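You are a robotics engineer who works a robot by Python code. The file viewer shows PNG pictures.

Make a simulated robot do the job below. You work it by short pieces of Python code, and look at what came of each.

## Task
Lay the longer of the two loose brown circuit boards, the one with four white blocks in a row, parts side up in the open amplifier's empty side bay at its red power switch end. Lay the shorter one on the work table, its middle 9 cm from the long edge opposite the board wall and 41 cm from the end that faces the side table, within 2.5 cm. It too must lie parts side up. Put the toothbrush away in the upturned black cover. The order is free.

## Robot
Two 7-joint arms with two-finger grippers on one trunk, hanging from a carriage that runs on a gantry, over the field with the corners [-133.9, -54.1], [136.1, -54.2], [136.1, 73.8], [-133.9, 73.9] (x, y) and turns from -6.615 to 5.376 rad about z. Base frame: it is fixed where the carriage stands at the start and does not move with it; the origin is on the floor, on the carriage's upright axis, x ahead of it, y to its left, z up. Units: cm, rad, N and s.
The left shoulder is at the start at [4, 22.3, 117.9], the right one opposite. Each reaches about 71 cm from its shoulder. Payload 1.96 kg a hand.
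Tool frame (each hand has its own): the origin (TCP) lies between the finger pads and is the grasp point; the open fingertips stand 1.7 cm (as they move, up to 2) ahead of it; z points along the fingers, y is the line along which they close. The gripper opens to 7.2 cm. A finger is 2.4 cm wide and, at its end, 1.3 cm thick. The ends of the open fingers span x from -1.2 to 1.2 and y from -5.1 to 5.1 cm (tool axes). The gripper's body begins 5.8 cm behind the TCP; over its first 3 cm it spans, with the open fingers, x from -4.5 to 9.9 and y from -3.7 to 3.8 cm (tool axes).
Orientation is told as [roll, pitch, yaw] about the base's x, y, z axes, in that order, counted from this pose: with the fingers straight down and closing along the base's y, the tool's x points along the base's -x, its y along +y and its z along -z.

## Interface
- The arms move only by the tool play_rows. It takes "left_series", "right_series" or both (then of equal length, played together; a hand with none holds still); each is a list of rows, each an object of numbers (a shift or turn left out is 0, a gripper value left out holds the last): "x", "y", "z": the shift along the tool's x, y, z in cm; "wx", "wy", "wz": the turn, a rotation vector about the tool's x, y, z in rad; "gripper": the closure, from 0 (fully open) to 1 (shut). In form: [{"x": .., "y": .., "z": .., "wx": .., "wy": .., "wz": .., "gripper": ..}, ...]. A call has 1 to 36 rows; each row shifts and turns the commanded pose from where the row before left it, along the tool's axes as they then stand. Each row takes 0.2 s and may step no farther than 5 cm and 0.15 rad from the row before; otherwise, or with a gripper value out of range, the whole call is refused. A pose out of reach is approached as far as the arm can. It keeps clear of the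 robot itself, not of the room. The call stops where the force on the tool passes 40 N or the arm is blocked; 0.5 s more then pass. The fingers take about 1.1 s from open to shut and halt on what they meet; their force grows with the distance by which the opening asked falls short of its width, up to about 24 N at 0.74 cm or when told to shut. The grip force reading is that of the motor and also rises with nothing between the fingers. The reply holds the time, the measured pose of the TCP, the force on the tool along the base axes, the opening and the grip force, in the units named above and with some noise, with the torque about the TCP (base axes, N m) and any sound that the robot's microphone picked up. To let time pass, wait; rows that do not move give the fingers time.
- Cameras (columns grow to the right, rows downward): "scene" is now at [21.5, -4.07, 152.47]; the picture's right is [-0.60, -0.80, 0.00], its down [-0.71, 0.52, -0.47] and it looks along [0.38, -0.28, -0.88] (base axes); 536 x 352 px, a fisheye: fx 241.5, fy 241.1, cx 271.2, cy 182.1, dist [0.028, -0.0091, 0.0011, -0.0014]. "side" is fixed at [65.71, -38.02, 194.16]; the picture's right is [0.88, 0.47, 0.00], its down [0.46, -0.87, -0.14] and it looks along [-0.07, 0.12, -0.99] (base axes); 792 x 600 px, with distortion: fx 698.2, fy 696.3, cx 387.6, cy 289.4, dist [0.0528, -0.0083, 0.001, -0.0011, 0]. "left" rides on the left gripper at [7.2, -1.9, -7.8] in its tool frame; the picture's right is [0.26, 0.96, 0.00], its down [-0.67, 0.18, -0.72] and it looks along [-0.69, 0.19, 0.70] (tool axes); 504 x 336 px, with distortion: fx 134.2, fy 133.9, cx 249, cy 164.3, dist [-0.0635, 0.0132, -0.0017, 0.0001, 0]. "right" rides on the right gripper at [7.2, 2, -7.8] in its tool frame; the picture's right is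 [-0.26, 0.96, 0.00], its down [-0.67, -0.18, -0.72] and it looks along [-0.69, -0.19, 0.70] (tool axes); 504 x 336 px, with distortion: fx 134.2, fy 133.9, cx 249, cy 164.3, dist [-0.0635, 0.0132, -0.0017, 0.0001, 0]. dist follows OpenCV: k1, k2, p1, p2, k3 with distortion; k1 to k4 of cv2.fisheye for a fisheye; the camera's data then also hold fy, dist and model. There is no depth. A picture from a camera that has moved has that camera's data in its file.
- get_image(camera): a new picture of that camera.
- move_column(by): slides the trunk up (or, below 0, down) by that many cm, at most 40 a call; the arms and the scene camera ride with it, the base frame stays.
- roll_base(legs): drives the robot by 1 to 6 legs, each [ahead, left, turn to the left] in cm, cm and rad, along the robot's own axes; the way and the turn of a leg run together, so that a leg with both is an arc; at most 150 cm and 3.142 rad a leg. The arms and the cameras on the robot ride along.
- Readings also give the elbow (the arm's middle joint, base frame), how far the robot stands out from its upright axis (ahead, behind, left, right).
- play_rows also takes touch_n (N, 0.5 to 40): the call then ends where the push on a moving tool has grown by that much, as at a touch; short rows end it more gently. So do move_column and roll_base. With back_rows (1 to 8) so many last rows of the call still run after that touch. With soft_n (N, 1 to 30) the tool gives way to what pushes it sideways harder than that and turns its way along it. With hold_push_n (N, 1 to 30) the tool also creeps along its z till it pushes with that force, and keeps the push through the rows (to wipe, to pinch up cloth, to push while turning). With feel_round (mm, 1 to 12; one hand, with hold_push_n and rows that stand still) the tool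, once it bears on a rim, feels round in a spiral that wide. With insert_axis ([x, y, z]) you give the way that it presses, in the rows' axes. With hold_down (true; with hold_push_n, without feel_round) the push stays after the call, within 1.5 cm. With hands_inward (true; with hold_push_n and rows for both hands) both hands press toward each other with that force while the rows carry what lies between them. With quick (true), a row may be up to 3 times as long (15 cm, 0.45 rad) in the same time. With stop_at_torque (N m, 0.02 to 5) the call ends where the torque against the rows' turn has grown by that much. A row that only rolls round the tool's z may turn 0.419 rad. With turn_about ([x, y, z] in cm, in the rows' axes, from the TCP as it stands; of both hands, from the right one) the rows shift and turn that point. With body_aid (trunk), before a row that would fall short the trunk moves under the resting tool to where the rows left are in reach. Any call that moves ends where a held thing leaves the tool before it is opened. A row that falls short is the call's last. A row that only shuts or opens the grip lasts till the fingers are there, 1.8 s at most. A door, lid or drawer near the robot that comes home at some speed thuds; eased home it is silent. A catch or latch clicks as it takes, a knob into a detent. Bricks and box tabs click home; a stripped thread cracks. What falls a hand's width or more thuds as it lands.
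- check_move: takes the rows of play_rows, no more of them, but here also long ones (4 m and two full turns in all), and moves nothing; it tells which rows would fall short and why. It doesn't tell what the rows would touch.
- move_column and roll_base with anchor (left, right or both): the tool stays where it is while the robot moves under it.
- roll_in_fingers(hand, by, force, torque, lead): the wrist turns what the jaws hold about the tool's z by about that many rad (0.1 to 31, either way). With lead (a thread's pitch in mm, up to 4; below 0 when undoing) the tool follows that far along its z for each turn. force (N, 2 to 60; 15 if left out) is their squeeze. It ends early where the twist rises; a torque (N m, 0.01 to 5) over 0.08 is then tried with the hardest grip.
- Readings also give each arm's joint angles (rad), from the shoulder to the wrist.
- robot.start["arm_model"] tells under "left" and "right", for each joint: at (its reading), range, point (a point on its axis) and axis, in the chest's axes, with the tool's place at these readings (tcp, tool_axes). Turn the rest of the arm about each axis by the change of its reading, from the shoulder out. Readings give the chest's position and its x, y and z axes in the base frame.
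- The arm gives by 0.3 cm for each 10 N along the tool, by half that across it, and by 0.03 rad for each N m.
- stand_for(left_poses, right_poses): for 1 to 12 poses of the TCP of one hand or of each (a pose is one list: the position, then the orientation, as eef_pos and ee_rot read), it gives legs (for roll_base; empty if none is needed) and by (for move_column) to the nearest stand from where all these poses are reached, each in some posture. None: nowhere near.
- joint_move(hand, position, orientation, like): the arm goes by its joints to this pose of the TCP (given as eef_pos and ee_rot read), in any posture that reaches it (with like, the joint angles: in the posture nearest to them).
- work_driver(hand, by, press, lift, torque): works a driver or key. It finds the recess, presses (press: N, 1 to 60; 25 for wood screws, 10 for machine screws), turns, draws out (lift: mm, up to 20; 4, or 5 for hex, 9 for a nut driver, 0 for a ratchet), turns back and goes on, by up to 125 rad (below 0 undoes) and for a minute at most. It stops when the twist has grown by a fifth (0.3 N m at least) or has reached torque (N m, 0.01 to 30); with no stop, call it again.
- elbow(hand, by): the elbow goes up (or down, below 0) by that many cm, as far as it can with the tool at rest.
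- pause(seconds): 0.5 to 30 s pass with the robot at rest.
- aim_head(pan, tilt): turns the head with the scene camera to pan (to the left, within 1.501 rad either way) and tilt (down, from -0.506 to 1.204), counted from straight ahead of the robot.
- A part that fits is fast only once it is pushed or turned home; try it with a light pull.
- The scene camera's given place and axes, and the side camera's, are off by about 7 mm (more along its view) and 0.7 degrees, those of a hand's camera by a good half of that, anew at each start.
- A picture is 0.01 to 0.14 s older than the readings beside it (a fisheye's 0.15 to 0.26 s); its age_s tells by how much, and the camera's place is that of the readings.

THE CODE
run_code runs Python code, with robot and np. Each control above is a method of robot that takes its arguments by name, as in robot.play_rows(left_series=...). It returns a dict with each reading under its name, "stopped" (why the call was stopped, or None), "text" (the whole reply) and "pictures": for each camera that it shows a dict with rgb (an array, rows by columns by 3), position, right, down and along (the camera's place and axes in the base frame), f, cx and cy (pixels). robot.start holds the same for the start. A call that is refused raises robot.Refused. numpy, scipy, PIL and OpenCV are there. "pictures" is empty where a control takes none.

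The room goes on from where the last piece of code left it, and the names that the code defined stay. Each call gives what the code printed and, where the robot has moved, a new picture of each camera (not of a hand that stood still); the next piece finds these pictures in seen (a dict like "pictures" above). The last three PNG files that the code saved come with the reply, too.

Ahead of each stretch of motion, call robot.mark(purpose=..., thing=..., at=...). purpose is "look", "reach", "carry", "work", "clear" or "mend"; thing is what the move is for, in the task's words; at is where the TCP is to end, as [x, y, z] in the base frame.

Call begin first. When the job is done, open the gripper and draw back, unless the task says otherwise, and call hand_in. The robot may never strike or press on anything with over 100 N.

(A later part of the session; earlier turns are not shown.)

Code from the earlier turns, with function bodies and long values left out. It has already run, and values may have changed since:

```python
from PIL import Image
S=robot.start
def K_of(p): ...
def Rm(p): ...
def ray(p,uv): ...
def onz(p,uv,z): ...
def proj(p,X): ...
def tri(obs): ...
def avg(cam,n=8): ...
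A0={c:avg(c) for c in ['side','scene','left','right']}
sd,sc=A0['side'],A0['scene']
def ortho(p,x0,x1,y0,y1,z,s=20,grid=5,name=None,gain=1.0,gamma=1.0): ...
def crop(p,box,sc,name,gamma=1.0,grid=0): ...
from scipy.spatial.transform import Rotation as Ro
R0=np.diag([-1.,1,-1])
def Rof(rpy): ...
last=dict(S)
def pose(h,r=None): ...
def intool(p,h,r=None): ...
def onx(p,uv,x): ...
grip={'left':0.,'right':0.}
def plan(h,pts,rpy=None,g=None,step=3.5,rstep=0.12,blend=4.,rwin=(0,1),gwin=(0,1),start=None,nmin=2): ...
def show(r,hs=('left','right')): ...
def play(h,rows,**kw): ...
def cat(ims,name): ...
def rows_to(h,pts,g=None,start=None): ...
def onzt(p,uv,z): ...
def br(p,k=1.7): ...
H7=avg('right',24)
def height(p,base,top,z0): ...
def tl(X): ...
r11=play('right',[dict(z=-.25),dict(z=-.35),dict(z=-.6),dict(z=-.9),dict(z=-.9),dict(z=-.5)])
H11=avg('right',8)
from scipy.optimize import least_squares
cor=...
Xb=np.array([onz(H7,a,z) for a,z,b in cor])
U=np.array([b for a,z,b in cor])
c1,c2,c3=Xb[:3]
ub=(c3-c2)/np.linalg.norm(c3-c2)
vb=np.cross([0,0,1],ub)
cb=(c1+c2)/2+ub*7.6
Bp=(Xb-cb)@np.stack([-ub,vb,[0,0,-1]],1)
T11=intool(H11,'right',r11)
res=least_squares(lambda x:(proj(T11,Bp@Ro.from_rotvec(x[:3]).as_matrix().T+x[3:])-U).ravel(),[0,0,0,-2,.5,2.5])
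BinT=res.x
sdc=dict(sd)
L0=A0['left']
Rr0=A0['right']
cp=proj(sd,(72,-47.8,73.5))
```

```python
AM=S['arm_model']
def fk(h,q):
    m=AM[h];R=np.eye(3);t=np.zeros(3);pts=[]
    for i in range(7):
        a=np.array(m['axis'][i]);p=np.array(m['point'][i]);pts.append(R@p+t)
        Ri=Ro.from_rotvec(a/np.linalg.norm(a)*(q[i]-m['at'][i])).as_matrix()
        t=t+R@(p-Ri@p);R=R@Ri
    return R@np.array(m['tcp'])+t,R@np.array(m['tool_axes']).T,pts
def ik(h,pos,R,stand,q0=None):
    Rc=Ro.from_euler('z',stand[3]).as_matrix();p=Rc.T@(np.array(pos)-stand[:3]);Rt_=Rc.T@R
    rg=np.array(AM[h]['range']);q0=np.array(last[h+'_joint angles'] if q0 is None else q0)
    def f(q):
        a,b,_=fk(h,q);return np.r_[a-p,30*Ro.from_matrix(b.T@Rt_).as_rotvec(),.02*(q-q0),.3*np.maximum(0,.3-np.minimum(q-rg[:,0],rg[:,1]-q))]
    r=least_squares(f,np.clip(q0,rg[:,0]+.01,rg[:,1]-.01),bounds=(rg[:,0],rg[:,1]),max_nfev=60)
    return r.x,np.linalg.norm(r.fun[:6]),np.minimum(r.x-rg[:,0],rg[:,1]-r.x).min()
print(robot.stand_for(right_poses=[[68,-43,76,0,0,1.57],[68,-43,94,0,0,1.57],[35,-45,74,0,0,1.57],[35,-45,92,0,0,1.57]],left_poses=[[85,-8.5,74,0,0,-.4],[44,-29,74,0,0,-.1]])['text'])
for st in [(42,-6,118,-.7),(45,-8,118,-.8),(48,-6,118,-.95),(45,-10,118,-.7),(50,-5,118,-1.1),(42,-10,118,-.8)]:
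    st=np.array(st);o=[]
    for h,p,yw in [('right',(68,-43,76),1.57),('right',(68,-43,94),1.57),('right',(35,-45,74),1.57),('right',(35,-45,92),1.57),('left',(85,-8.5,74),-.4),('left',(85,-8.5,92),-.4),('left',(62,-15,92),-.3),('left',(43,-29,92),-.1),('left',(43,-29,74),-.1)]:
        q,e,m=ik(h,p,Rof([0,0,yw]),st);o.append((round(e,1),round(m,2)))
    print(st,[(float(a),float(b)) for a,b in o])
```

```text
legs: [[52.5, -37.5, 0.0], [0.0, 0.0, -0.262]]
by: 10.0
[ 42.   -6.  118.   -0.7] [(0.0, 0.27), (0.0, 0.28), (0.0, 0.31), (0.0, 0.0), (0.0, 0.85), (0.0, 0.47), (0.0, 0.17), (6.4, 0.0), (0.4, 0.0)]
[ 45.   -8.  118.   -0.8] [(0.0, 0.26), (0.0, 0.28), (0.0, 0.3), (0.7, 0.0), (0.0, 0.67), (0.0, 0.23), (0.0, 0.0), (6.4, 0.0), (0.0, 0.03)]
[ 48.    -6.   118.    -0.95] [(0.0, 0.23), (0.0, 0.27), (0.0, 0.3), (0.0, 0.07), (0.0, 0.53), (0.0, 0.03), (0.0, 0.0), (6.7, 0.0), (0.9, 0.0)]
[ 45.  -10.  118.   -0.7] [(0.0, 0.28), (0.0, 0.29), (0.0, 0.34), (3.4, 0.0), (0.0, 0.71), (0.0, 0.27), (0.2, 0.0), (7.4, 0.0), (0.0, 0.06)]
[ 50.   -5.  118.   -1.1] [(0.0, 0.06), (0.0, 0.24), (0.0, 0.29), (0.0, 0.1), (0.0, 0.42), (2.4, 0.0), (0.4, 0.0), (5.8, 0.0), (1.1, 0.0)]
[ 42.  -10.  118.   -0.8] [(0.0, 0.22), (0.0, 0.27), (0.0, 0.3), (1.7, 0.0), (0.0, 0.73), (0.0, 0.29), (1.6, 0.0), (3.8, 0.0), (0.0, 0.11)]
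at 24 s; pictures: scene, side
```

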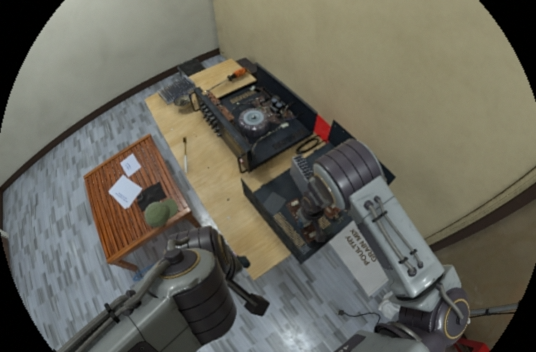

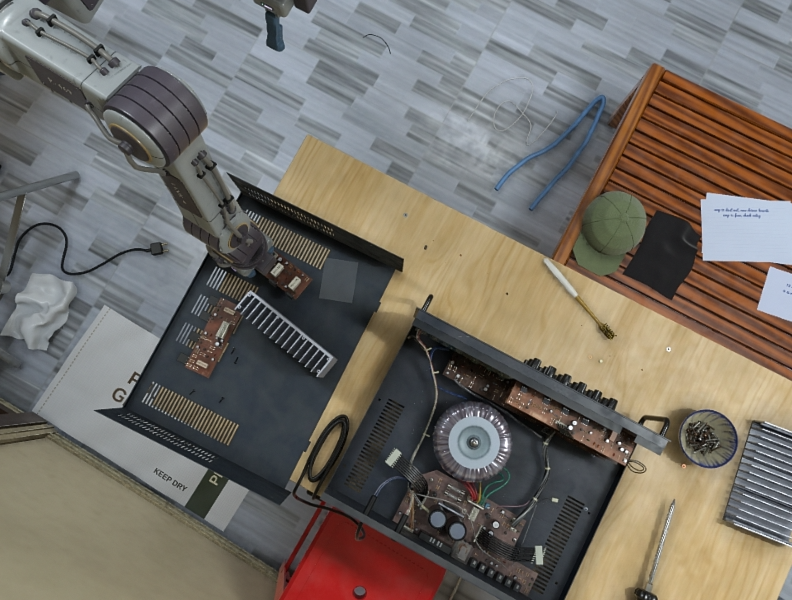

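```python
def leg_to(x,y,th):
    x0,y0,h0=last['robot x, y, heading'];d=th-h0
    v=Ro.from_euler('z',-(h0+d/2)).apply([x-x0,y-y0,0])/np.sinc(d/2/np.pi)
    return [float(v[0]),float(v[1]),float(d)]
rows=plan('right',[(35.8,-29.6,94)],[0,0,0.85],rwin=(.6,1),step=3,rstep=.14)
print(len(rows),robot.check_move(right_series=rows)['text'])
robot.mark(purpose='carry',thing='longer circuit board',at=[68,-43,76.3])
r12=play('right',rows)
if r12['stopped'] is None and r12['right_grip_force']>15:
    r13=robot.roll_base(legs=[leg_to(46.3,-1.8,-.4)]);show(r13)
```

```text
28 every row is in reach
t 29.5 stopped None
right ('eef_pos', [36.09, -29.67, 94.29]) ('ee_rot', [-0.001, 0.0, 0.849]) ('ft_force', [0.6, -0.2, -1.1]) ('finger_gap', 3.57) ('grip_force', 23.8) ('elbow', [24.6, -20.04, 133.92])
  | right joints allow a turn about the tool's z of: [4.189, -2.269]
  | robot x, y, heading: [-0.1, 0.29, 0.001]
  | chest position: [-0.0, -0.03, 117.87]
t 32.2 stopped None
left ('eef_pos', [75.63, -15.43, 107.73]) ('ee_rot', [-0.001, 0.001, -0.403]) ('ft_force', [0.5, 0.2, 0.1]) ('finger_gap', 7.2) ('grip_force', 0.1) ('elbow', [74.09, 7.0, 137.64])
right ('eef_pos', [68.89, -43.88, 94.1]) ('ee_rot', [-0.001, 0.001, 0.447]) ('ft_force', [-0.1, -0.6, -0.9]) ('finger_gap', 3.57) ('grip_force', 23.6) ('elbow', [62.32, -30.24, 133.75])
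  | robot x, y, heading: [47.05, -2.2, -0.406]
  | chest position: [47.24, -2.26, 117.88]
at 32 s; pictures: scene, right, left, side
```

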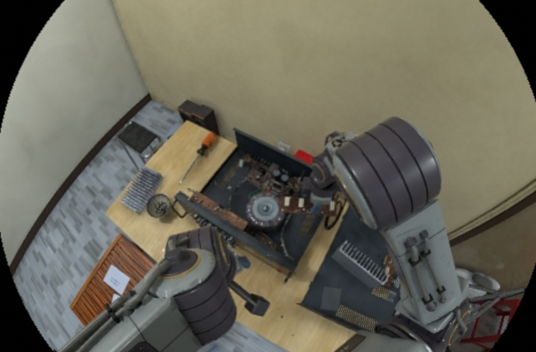

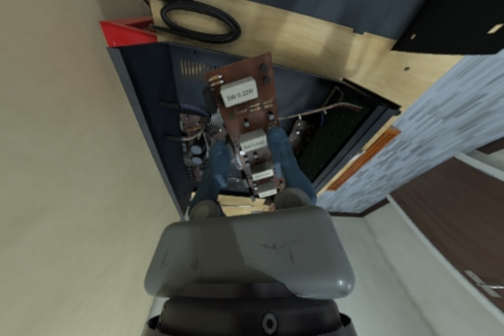

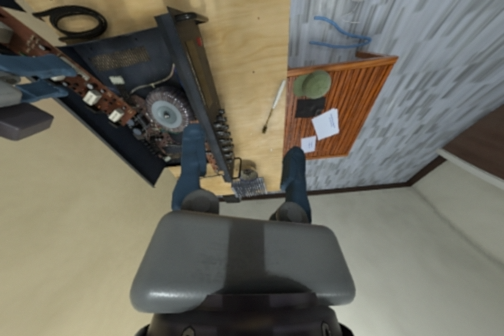

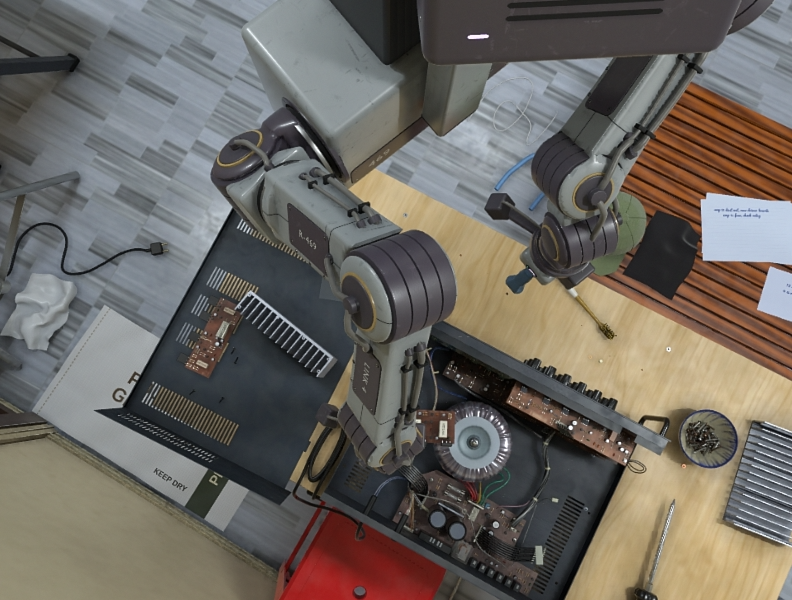

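```python
B={c:avg(c) for c in ['side','scene','left','right']}
cat([crop(br(B['scene'],1.2),(90,80,230,240),6,None,.8),crop(br(B['scene'],1.2),(420,230,536,352),7,None,.8)],'a.png')
cat([ortho(p,58,82,-61,-22,73.3,22,2,gamma=.6) for p in (B['right'],B['left'],sdc)],'b.png')
crop(br(B['left'],1.3),(40,0,240,160),6,'c.png',.7,10)
```

```text
at 32 s; pictures: a.png, b.png, c.png
```

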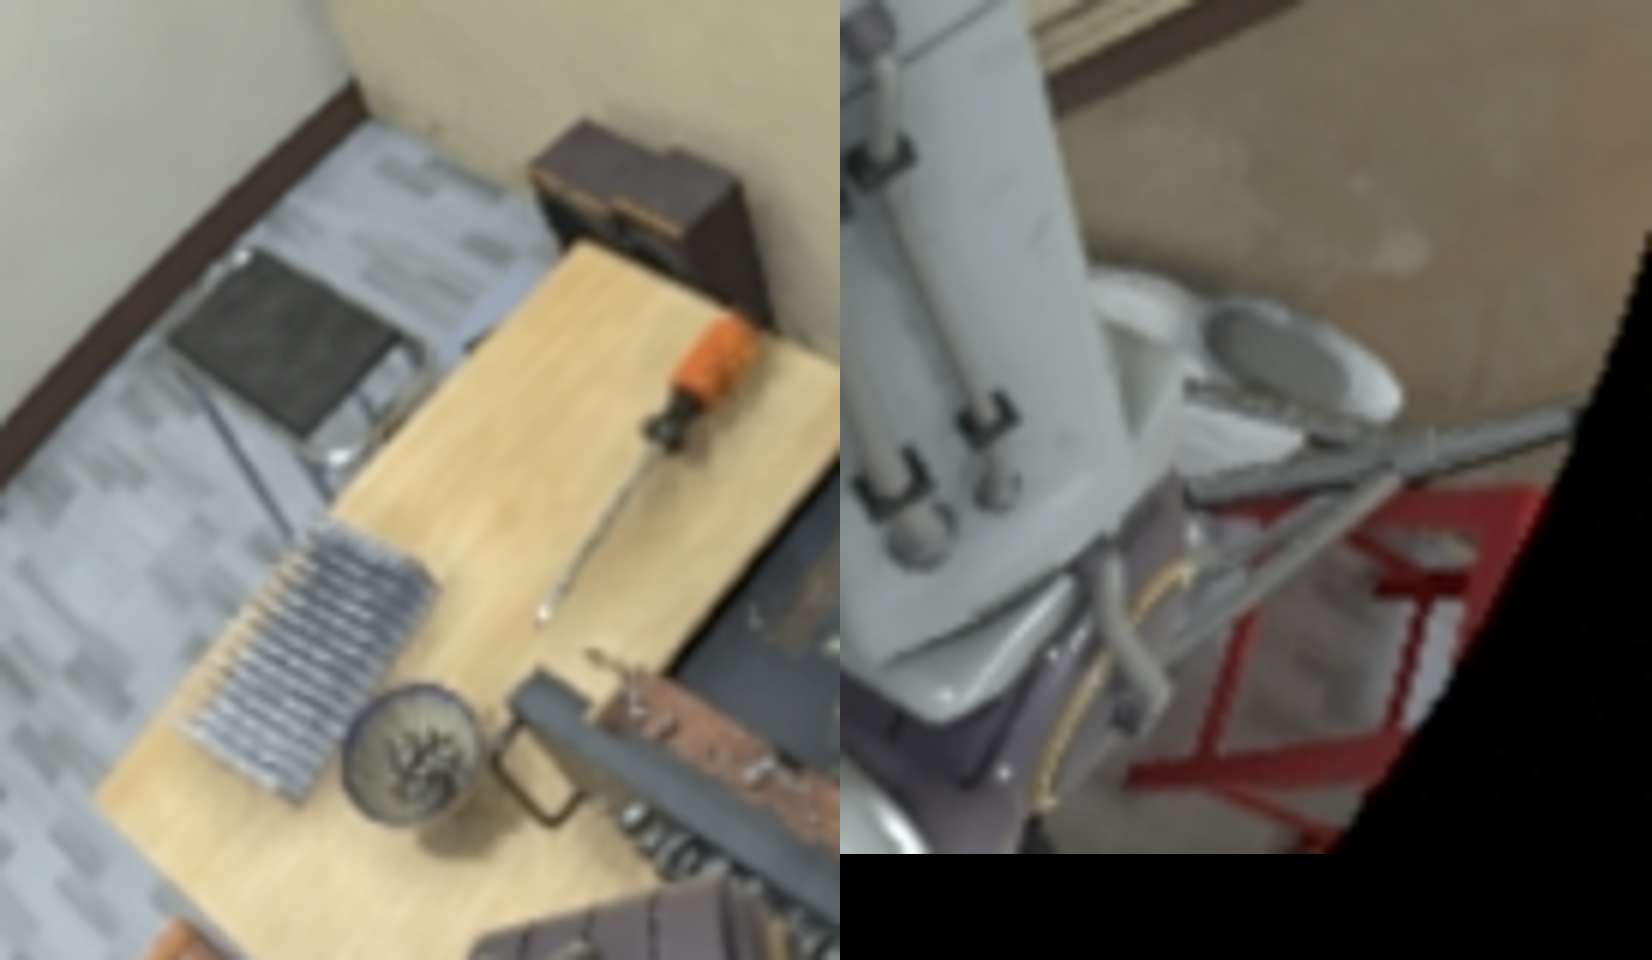

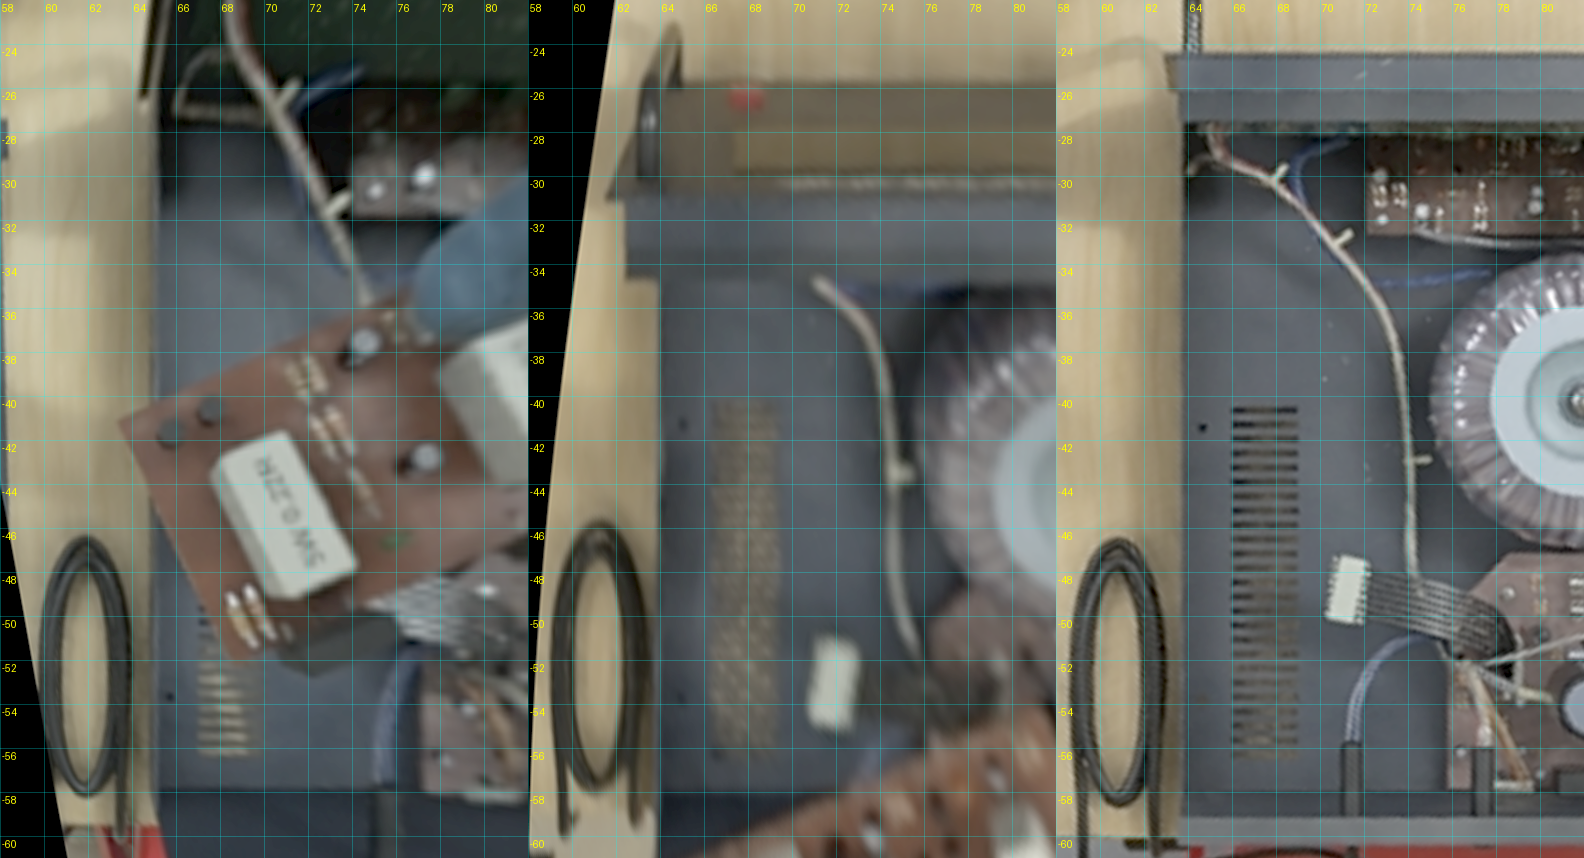

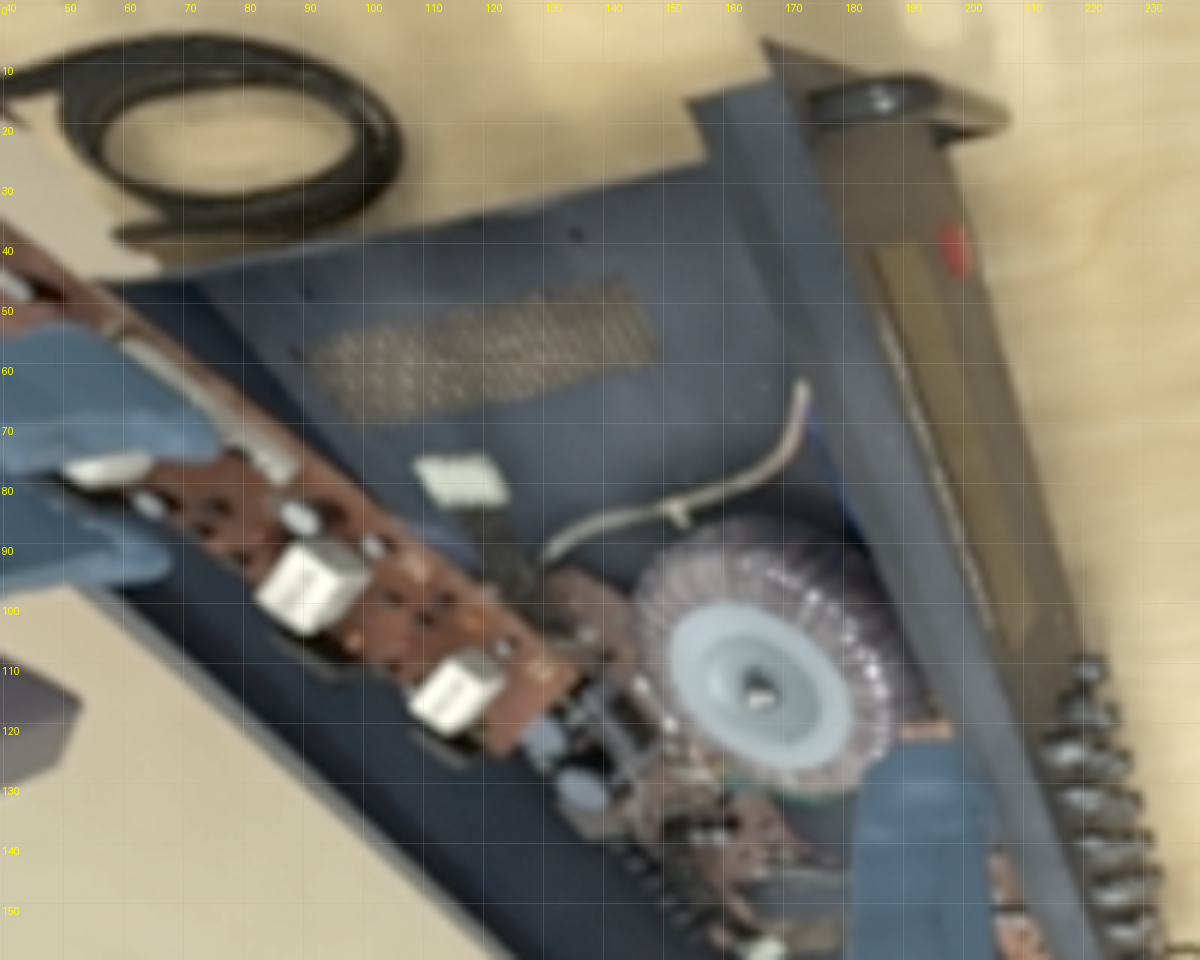

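```python
Rbt=Ro.from_rotvec(BinT[:3]).as_matrix()
Rgoal=Rof([0,0,np.pi/2])@Rbt.T
rpyG=Ro.from_matrix(Rgoal@R0).as_euler('xyz');off=Rgoal@BinT[3:]
print(rpyG,off)
tg=np.array([67.7,-41.3,82.2])-off
rows=plan('right',[tg],rpyG,rwin=(0,.9),step=2.5,rstep=.14)
ck=robot.check_move(right_series=rows)['text'];print(len(rows),ck,tg)
if 'every row' in ck:
    r14=play('right',rows)
    H14=avg('right');L14=avg('left')
    cat([ortho(p,58,82,-61,-22,73.3,22,2,gamma=.6) for p in (H14,L14)],'b.png')
    crop(br(H14,1.3),(0,0,504,336),3,'a.png',.7)
```

```text
[0.15 0.01 1.6 ] [-1.13  1.48 -2.32]
15 every row is in reach [ 68.83 -42.78  84.52]
t 35.7 stopped None
right ('eef_pos', [68.66, -42.67, 84.51]) ('ee_rot', [0.15, 0.002, 1.601]) ('ft_force', [0.2, -0.6, -0.2]) ('finger_gap', 3.57) ('grip_force', 24.0) ('elbow', [66.41, -30.66, 125.53])
  | right joints allow a turn about the tool's z of: [5.585, -1.222]
  | robot x, y, heading: [47.05, -2.2, -0.406]
  | chest position: [47.31, -2.19, 118.01]
at 36 s; pictures: scene, right, side, b.png, a.png
```

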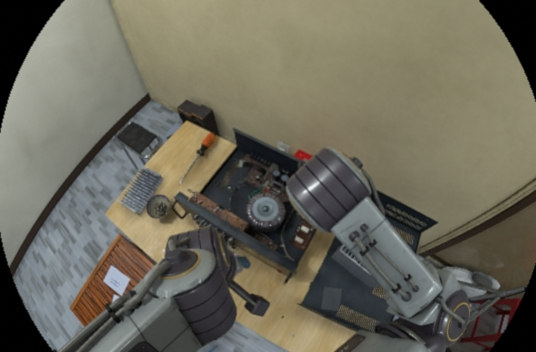

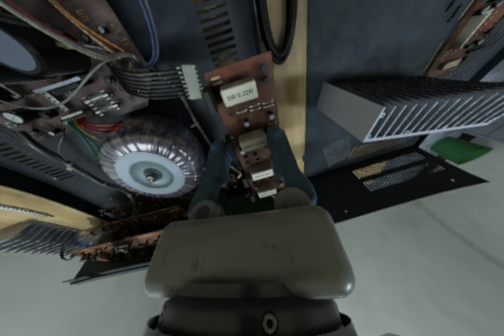

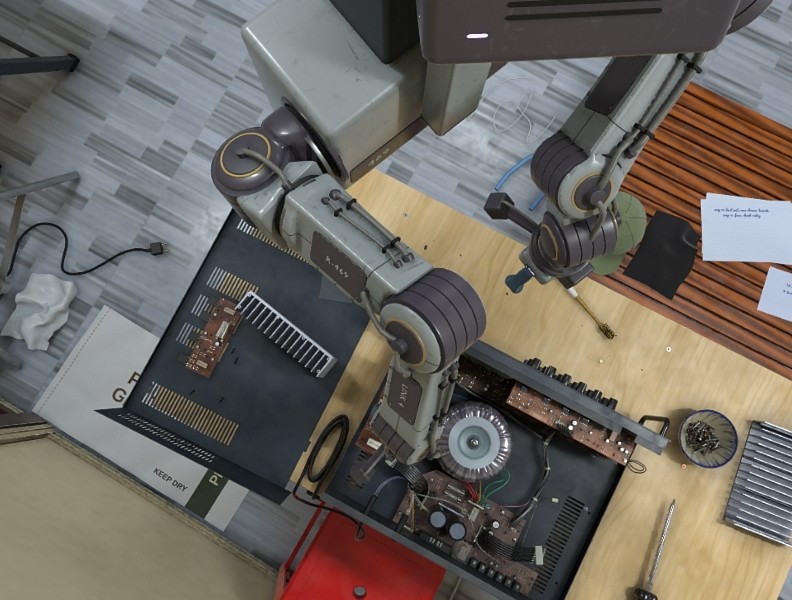

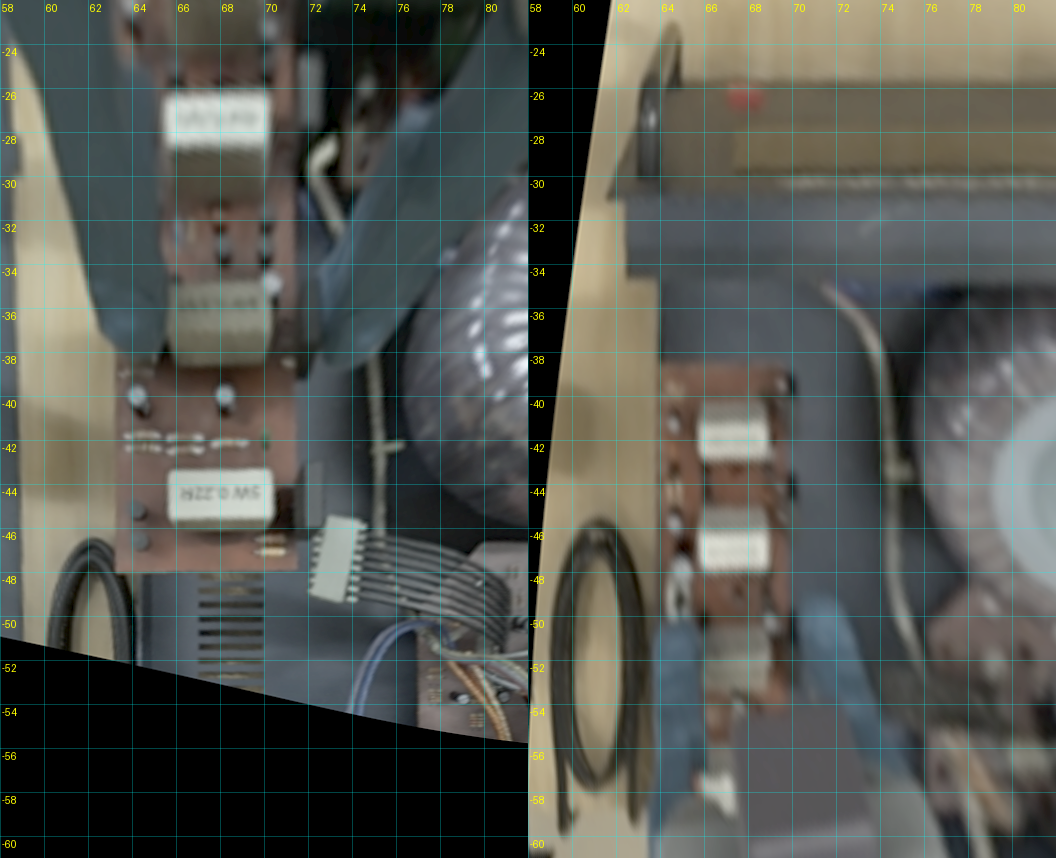

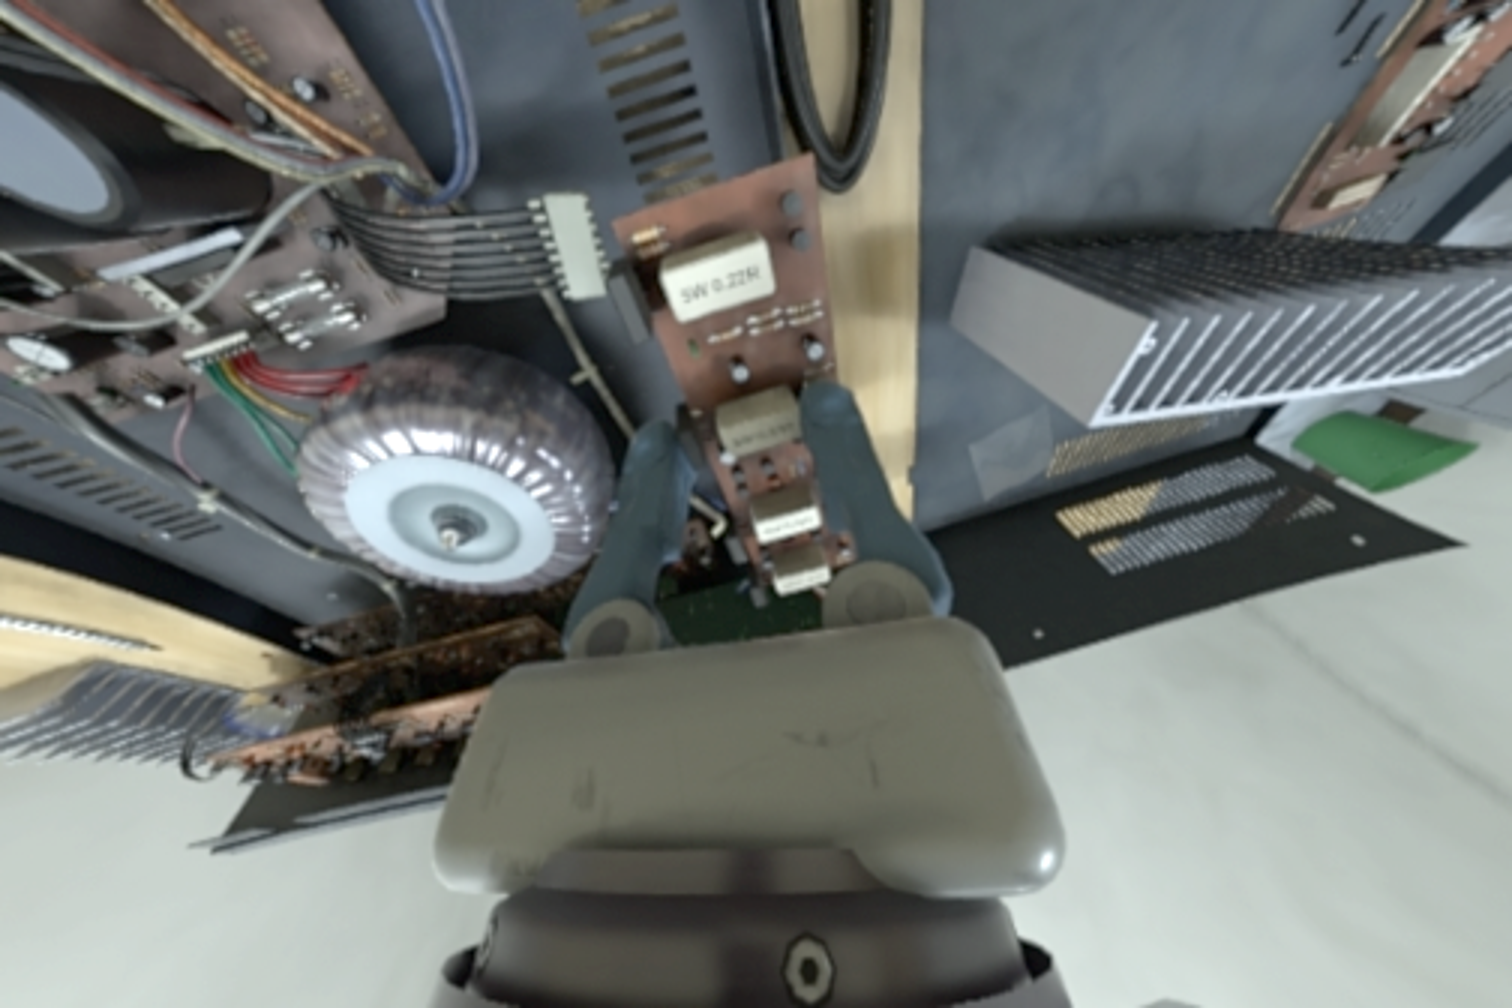

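```python
pts=[(68.7,-42.75,84.1),(68.75,-42.85,83.3),(68.8,-42.95,82.2),(68.8,-43.05,81),(68.8,-43.1,79.8),(68.9,-43.2,78.8),(69.3,-43.3,78),(69.7,-43.3,77.3),(69.8,-43.3,76.8),(69.8,-43.3,76.5)]+[(69.8,-43.3,z) for z in np.arange(76.3,74.6,-.17)]
robot.mark(purpose='carry',thing='longer circuit board',at=[69.8,-43.3,75.9])
r15=play('right',rows_to('right',pts),touch_n=2.5)
H15=avg('right');L15=avg('left')
cat([ortho(p,58,82,-61,-22,73.3,22,2,gamma=.6) for p in (H15,L15)],'b.png')
crop(br(H15,1.3),(100,0,400,220),4,'a.png',.7)
```

```text
t 40.8 stopped stopped in row 16 (right hand): the force on the tool changed by as much as was asked; the commanded pose now lies on the row's line, as far along as the tool got
right ('eef_pos', [70.07, -43.36, 75.89]) ('ee_rot', [0.148, 0.0, 1.601]) ('ft_force', [-0.6, -0.2, -0.1]) ('finger_gap', 3.57) ('grip_force', 23.7) ('elbow', [66.89, -33.11, 117.28])
  | right joints allow a turn about the tool's z of: [5.934, -1.571]
  | robot x, y, heading: [47.05, -2.2, -0.406]
  | chest position: [47.31, -2.19, 118.01]
  | stopped in row 16 (right hand): the force on the tool changed by as much as was asked; the commanded pose now lies on the row's line, as far along as the tool got
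at 41 s; pictures: scene, right, side, b.png, a.png
```

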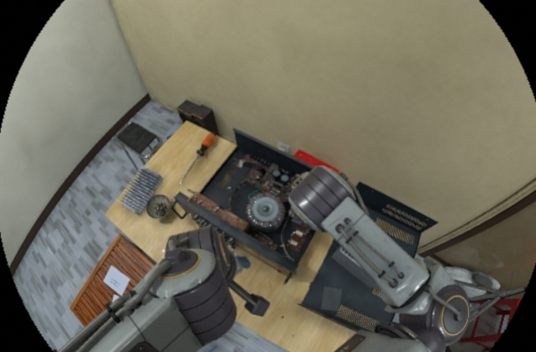

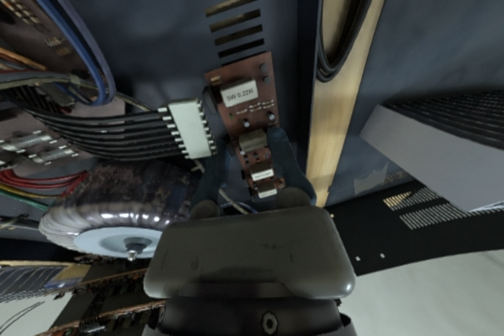

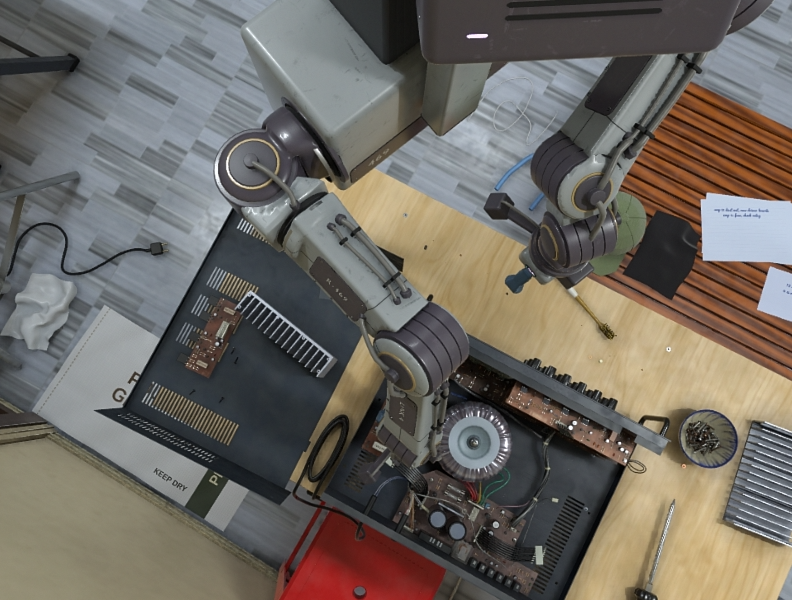

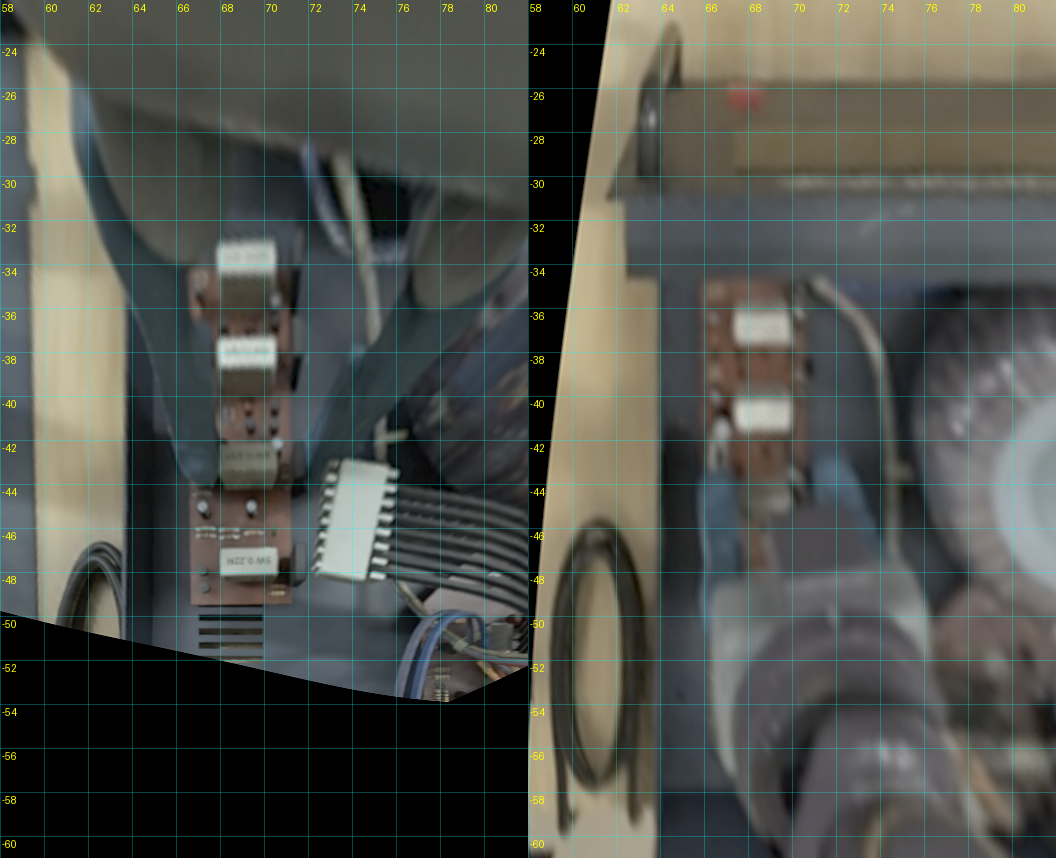

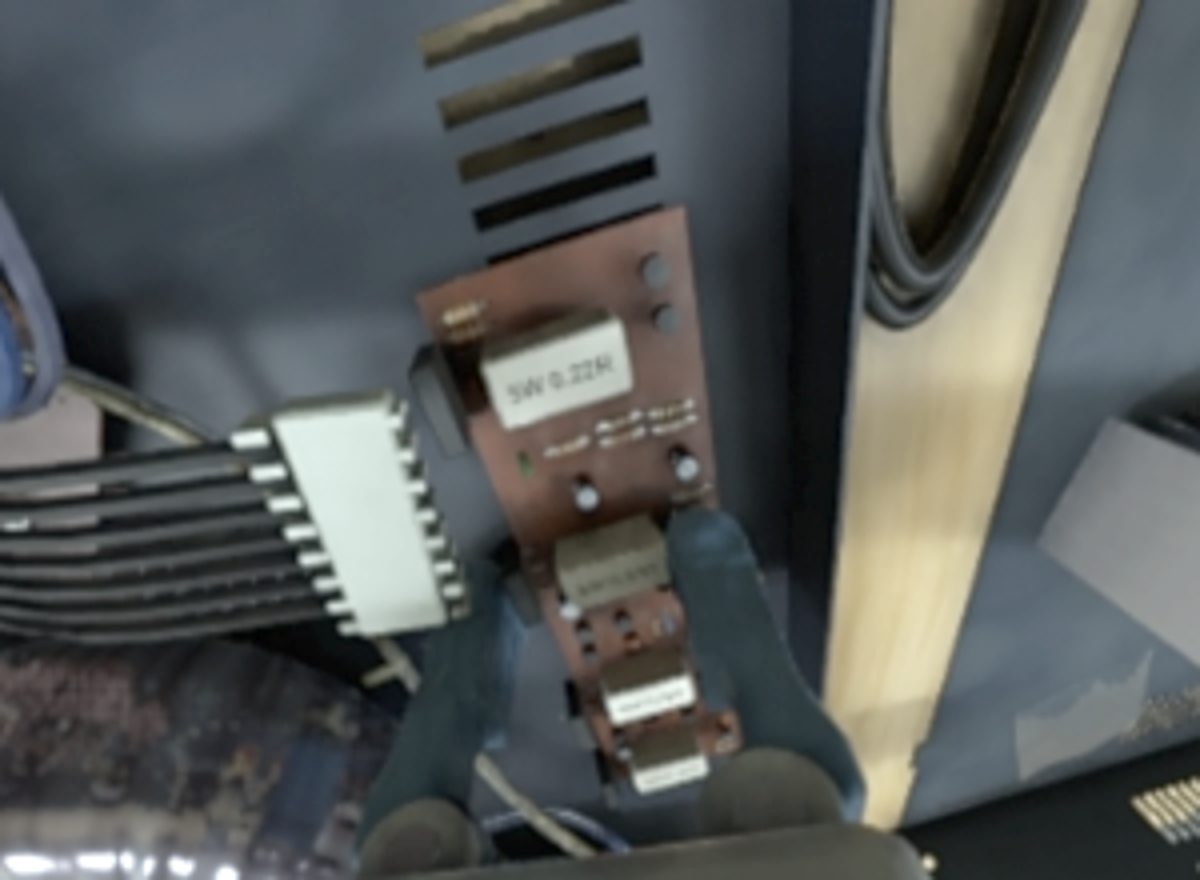

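```python
ims=[ortho(p,76,100,-18,-2,72.6,45,1,gamma=.9) for p in (L15,sdc)]
def vcat(ims,name):
    o=Image.new('RGB',(max(i.width for i in ims),sum(i.height for i in ims)));y=0
    for i in ims:o.paste(i,(0,y));y+=i.height
    o.save(name)
vcat(ims,'a.png')
S15=avg('scene');crop(S15,(0,0,536,352),3,'b.png',.8)
```

```text
at 41 s; pictures: a.png, b.png
```

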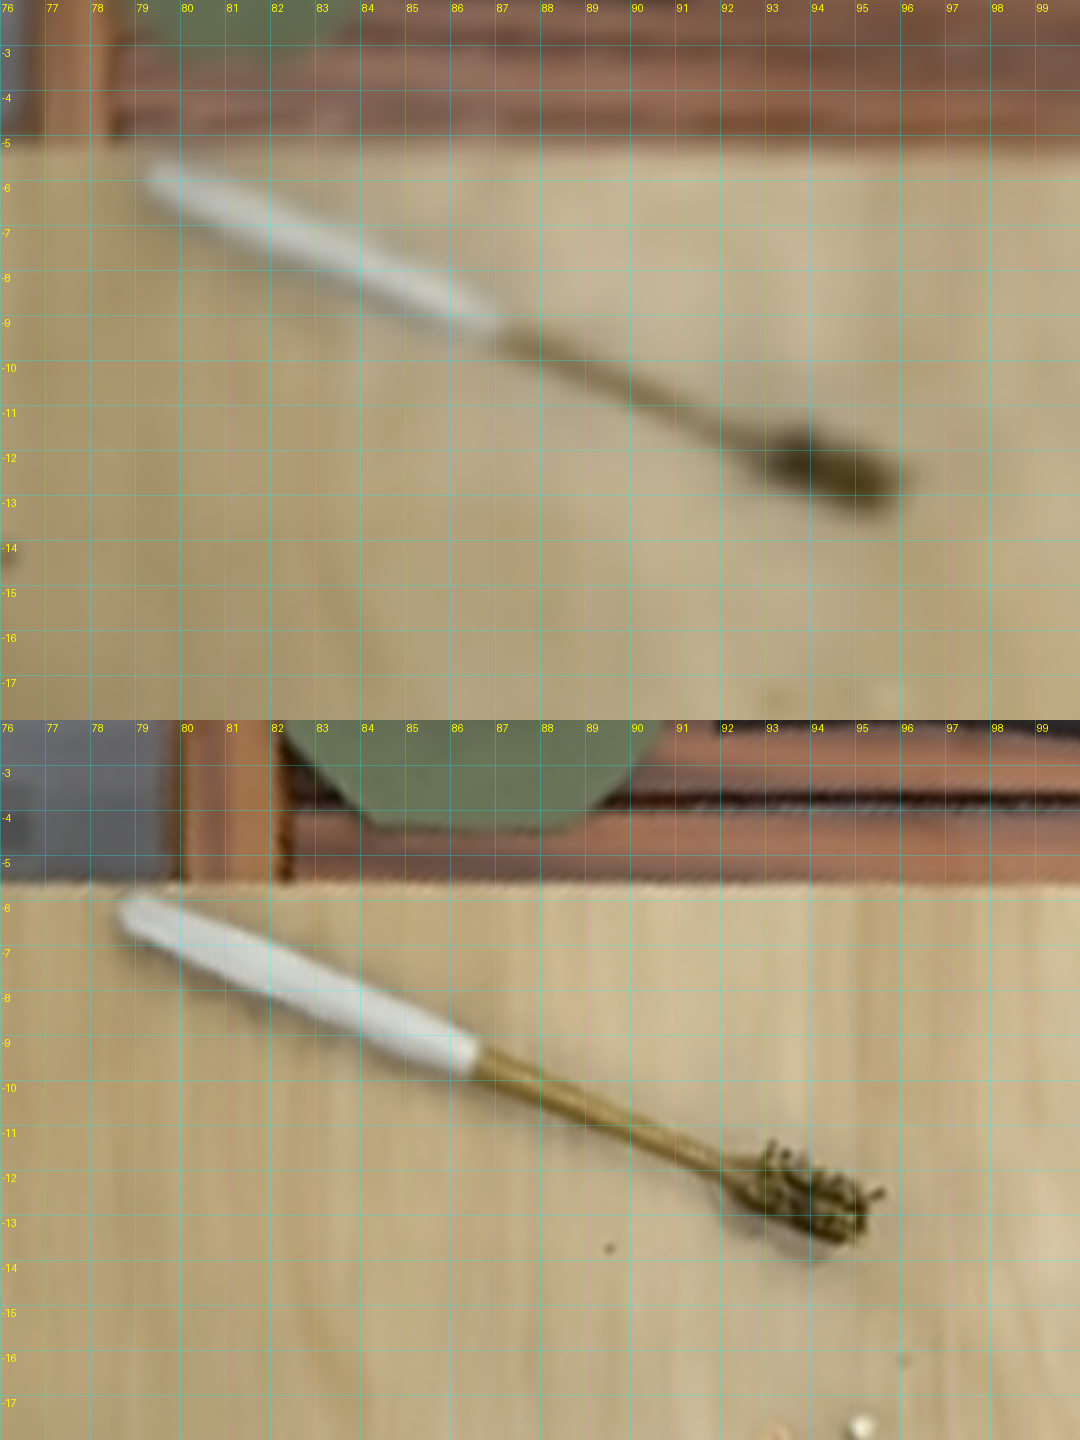

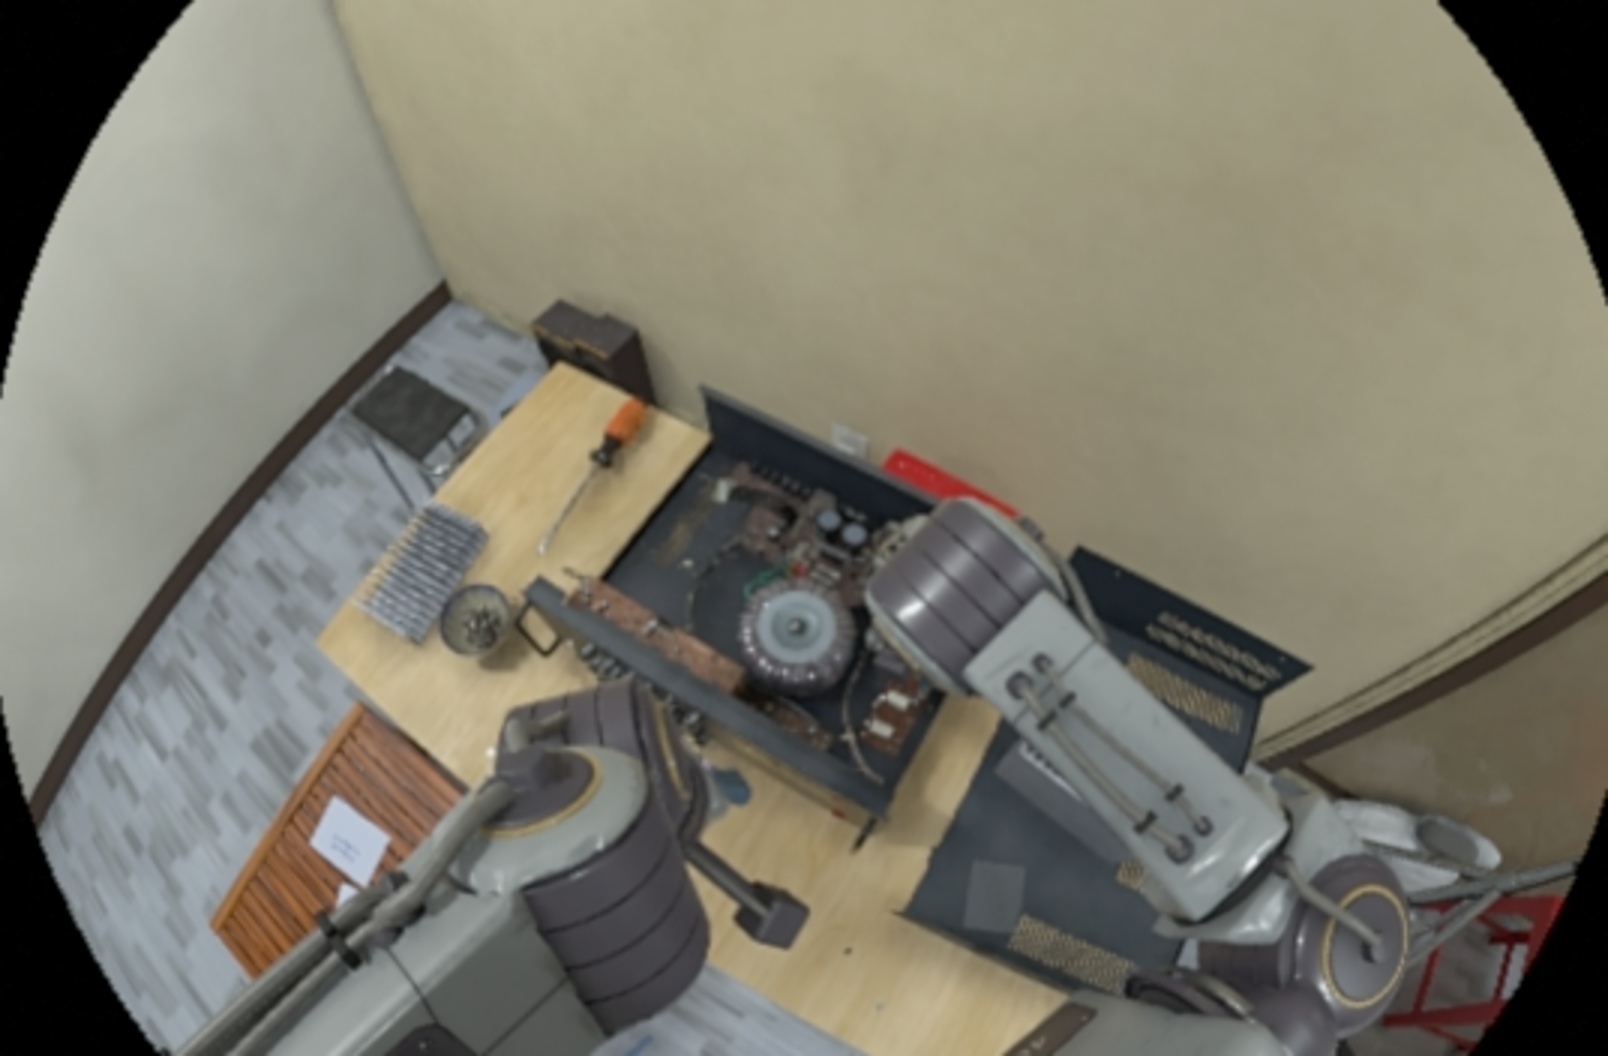

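```python
def play2(l,r_,**kw):
    n=max(len(l),len(r_));l=l+[{}]*(n-len(l));r_=r_+[{}]*(n-len(r_))
    l=[q or dict(x=0) for q in l];r_=[q or dict(x=0) for q in r_]
    ck=robot.check_move(left_series=l,right_series=r_)['text'];print(n,ck)
    if 'every row' not in ck: return None
    r=robot.play_rows(left_series=l,right_series=r_,**kw)
    for h,rows in(('left',l),('right',r_)):
        for q in rows:
            if 'gripper' in q: grip[h]=q['gripper']
    show(r);return r
robot.mark(purpose='clear',thing='longer circuit board',at=[69.5,-43.3,94])
r16=play('right',[dict(gripper=.37)])
yawT=np.radians(-23.5)
rr=plan('right',[(70.2,-43.2,80),(69.3,-43.2,94)],[0,0,1.39],rwin=(.3,1),step=3)
ll=plan('left',[(85.5,-8.55,90),(85.5,-8.55,78.5)],[0,0,yawT],g=.55,step=3.6,blend=8)
robot.mark(purpose='reach',thing='toothbrush',at=[85.5,-8.55,78.5])
if r16['right_finger_gap']>4.2: r17=play2(ll,rr)
```

```text
t 41.4 stopped None
right ('eef_pos', [70.06, -43.36, 75.88]) ('ee_rot', [0.148, 0.0, 1.601]) ('ft_force', [0.3, -0.2, 0.6]) ('finger_gap', 4.52) ('grip_force', 0.1) ('elbow', [66.89, -33.11, 117.28])
  | right joints allow a turn about the tool's z of: [5.934, -1.571]
  | robot x, y, heading: [47.05, -2.2, -0.406]
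  | chest position: [47.3, -2.19, 118.01]
13 every row is in reach
t 44.5 stopped None
left ('eef_pos', [85.47, -8.48, 78.47]) ('ee_rot', [0.004, -0.003, -0.413]) ('ft_force', [-0.7, -0.2, 0.6]) ('finger_gap', 3.2) ('grip_force', 0.1) ('elbow', [82.45, 4.52, 119.3])
right ('eef_pos', [69.2, -43.06, 93.99]) ('ee_rot', [-0.002, 0.005, 1.391]) ('ft_force', [0.2, -0.2, -0.8]) ('finger_gap', 4.52) ('grip_force', 0.0) ('elbow', [62.77, -29.06, 133.5])
  | left joints allow a turn about the tool's z of: [3.316, -3.665]
  | right joints allow a turn about the tool's z of: [5.236, -1.222]
  | robot x, y, heading: [47.05, -2.2, -0.406]
  | chest position: [47.31, -2.19, 118.01]
at 44 s; pictures: scene, right, left, side
```

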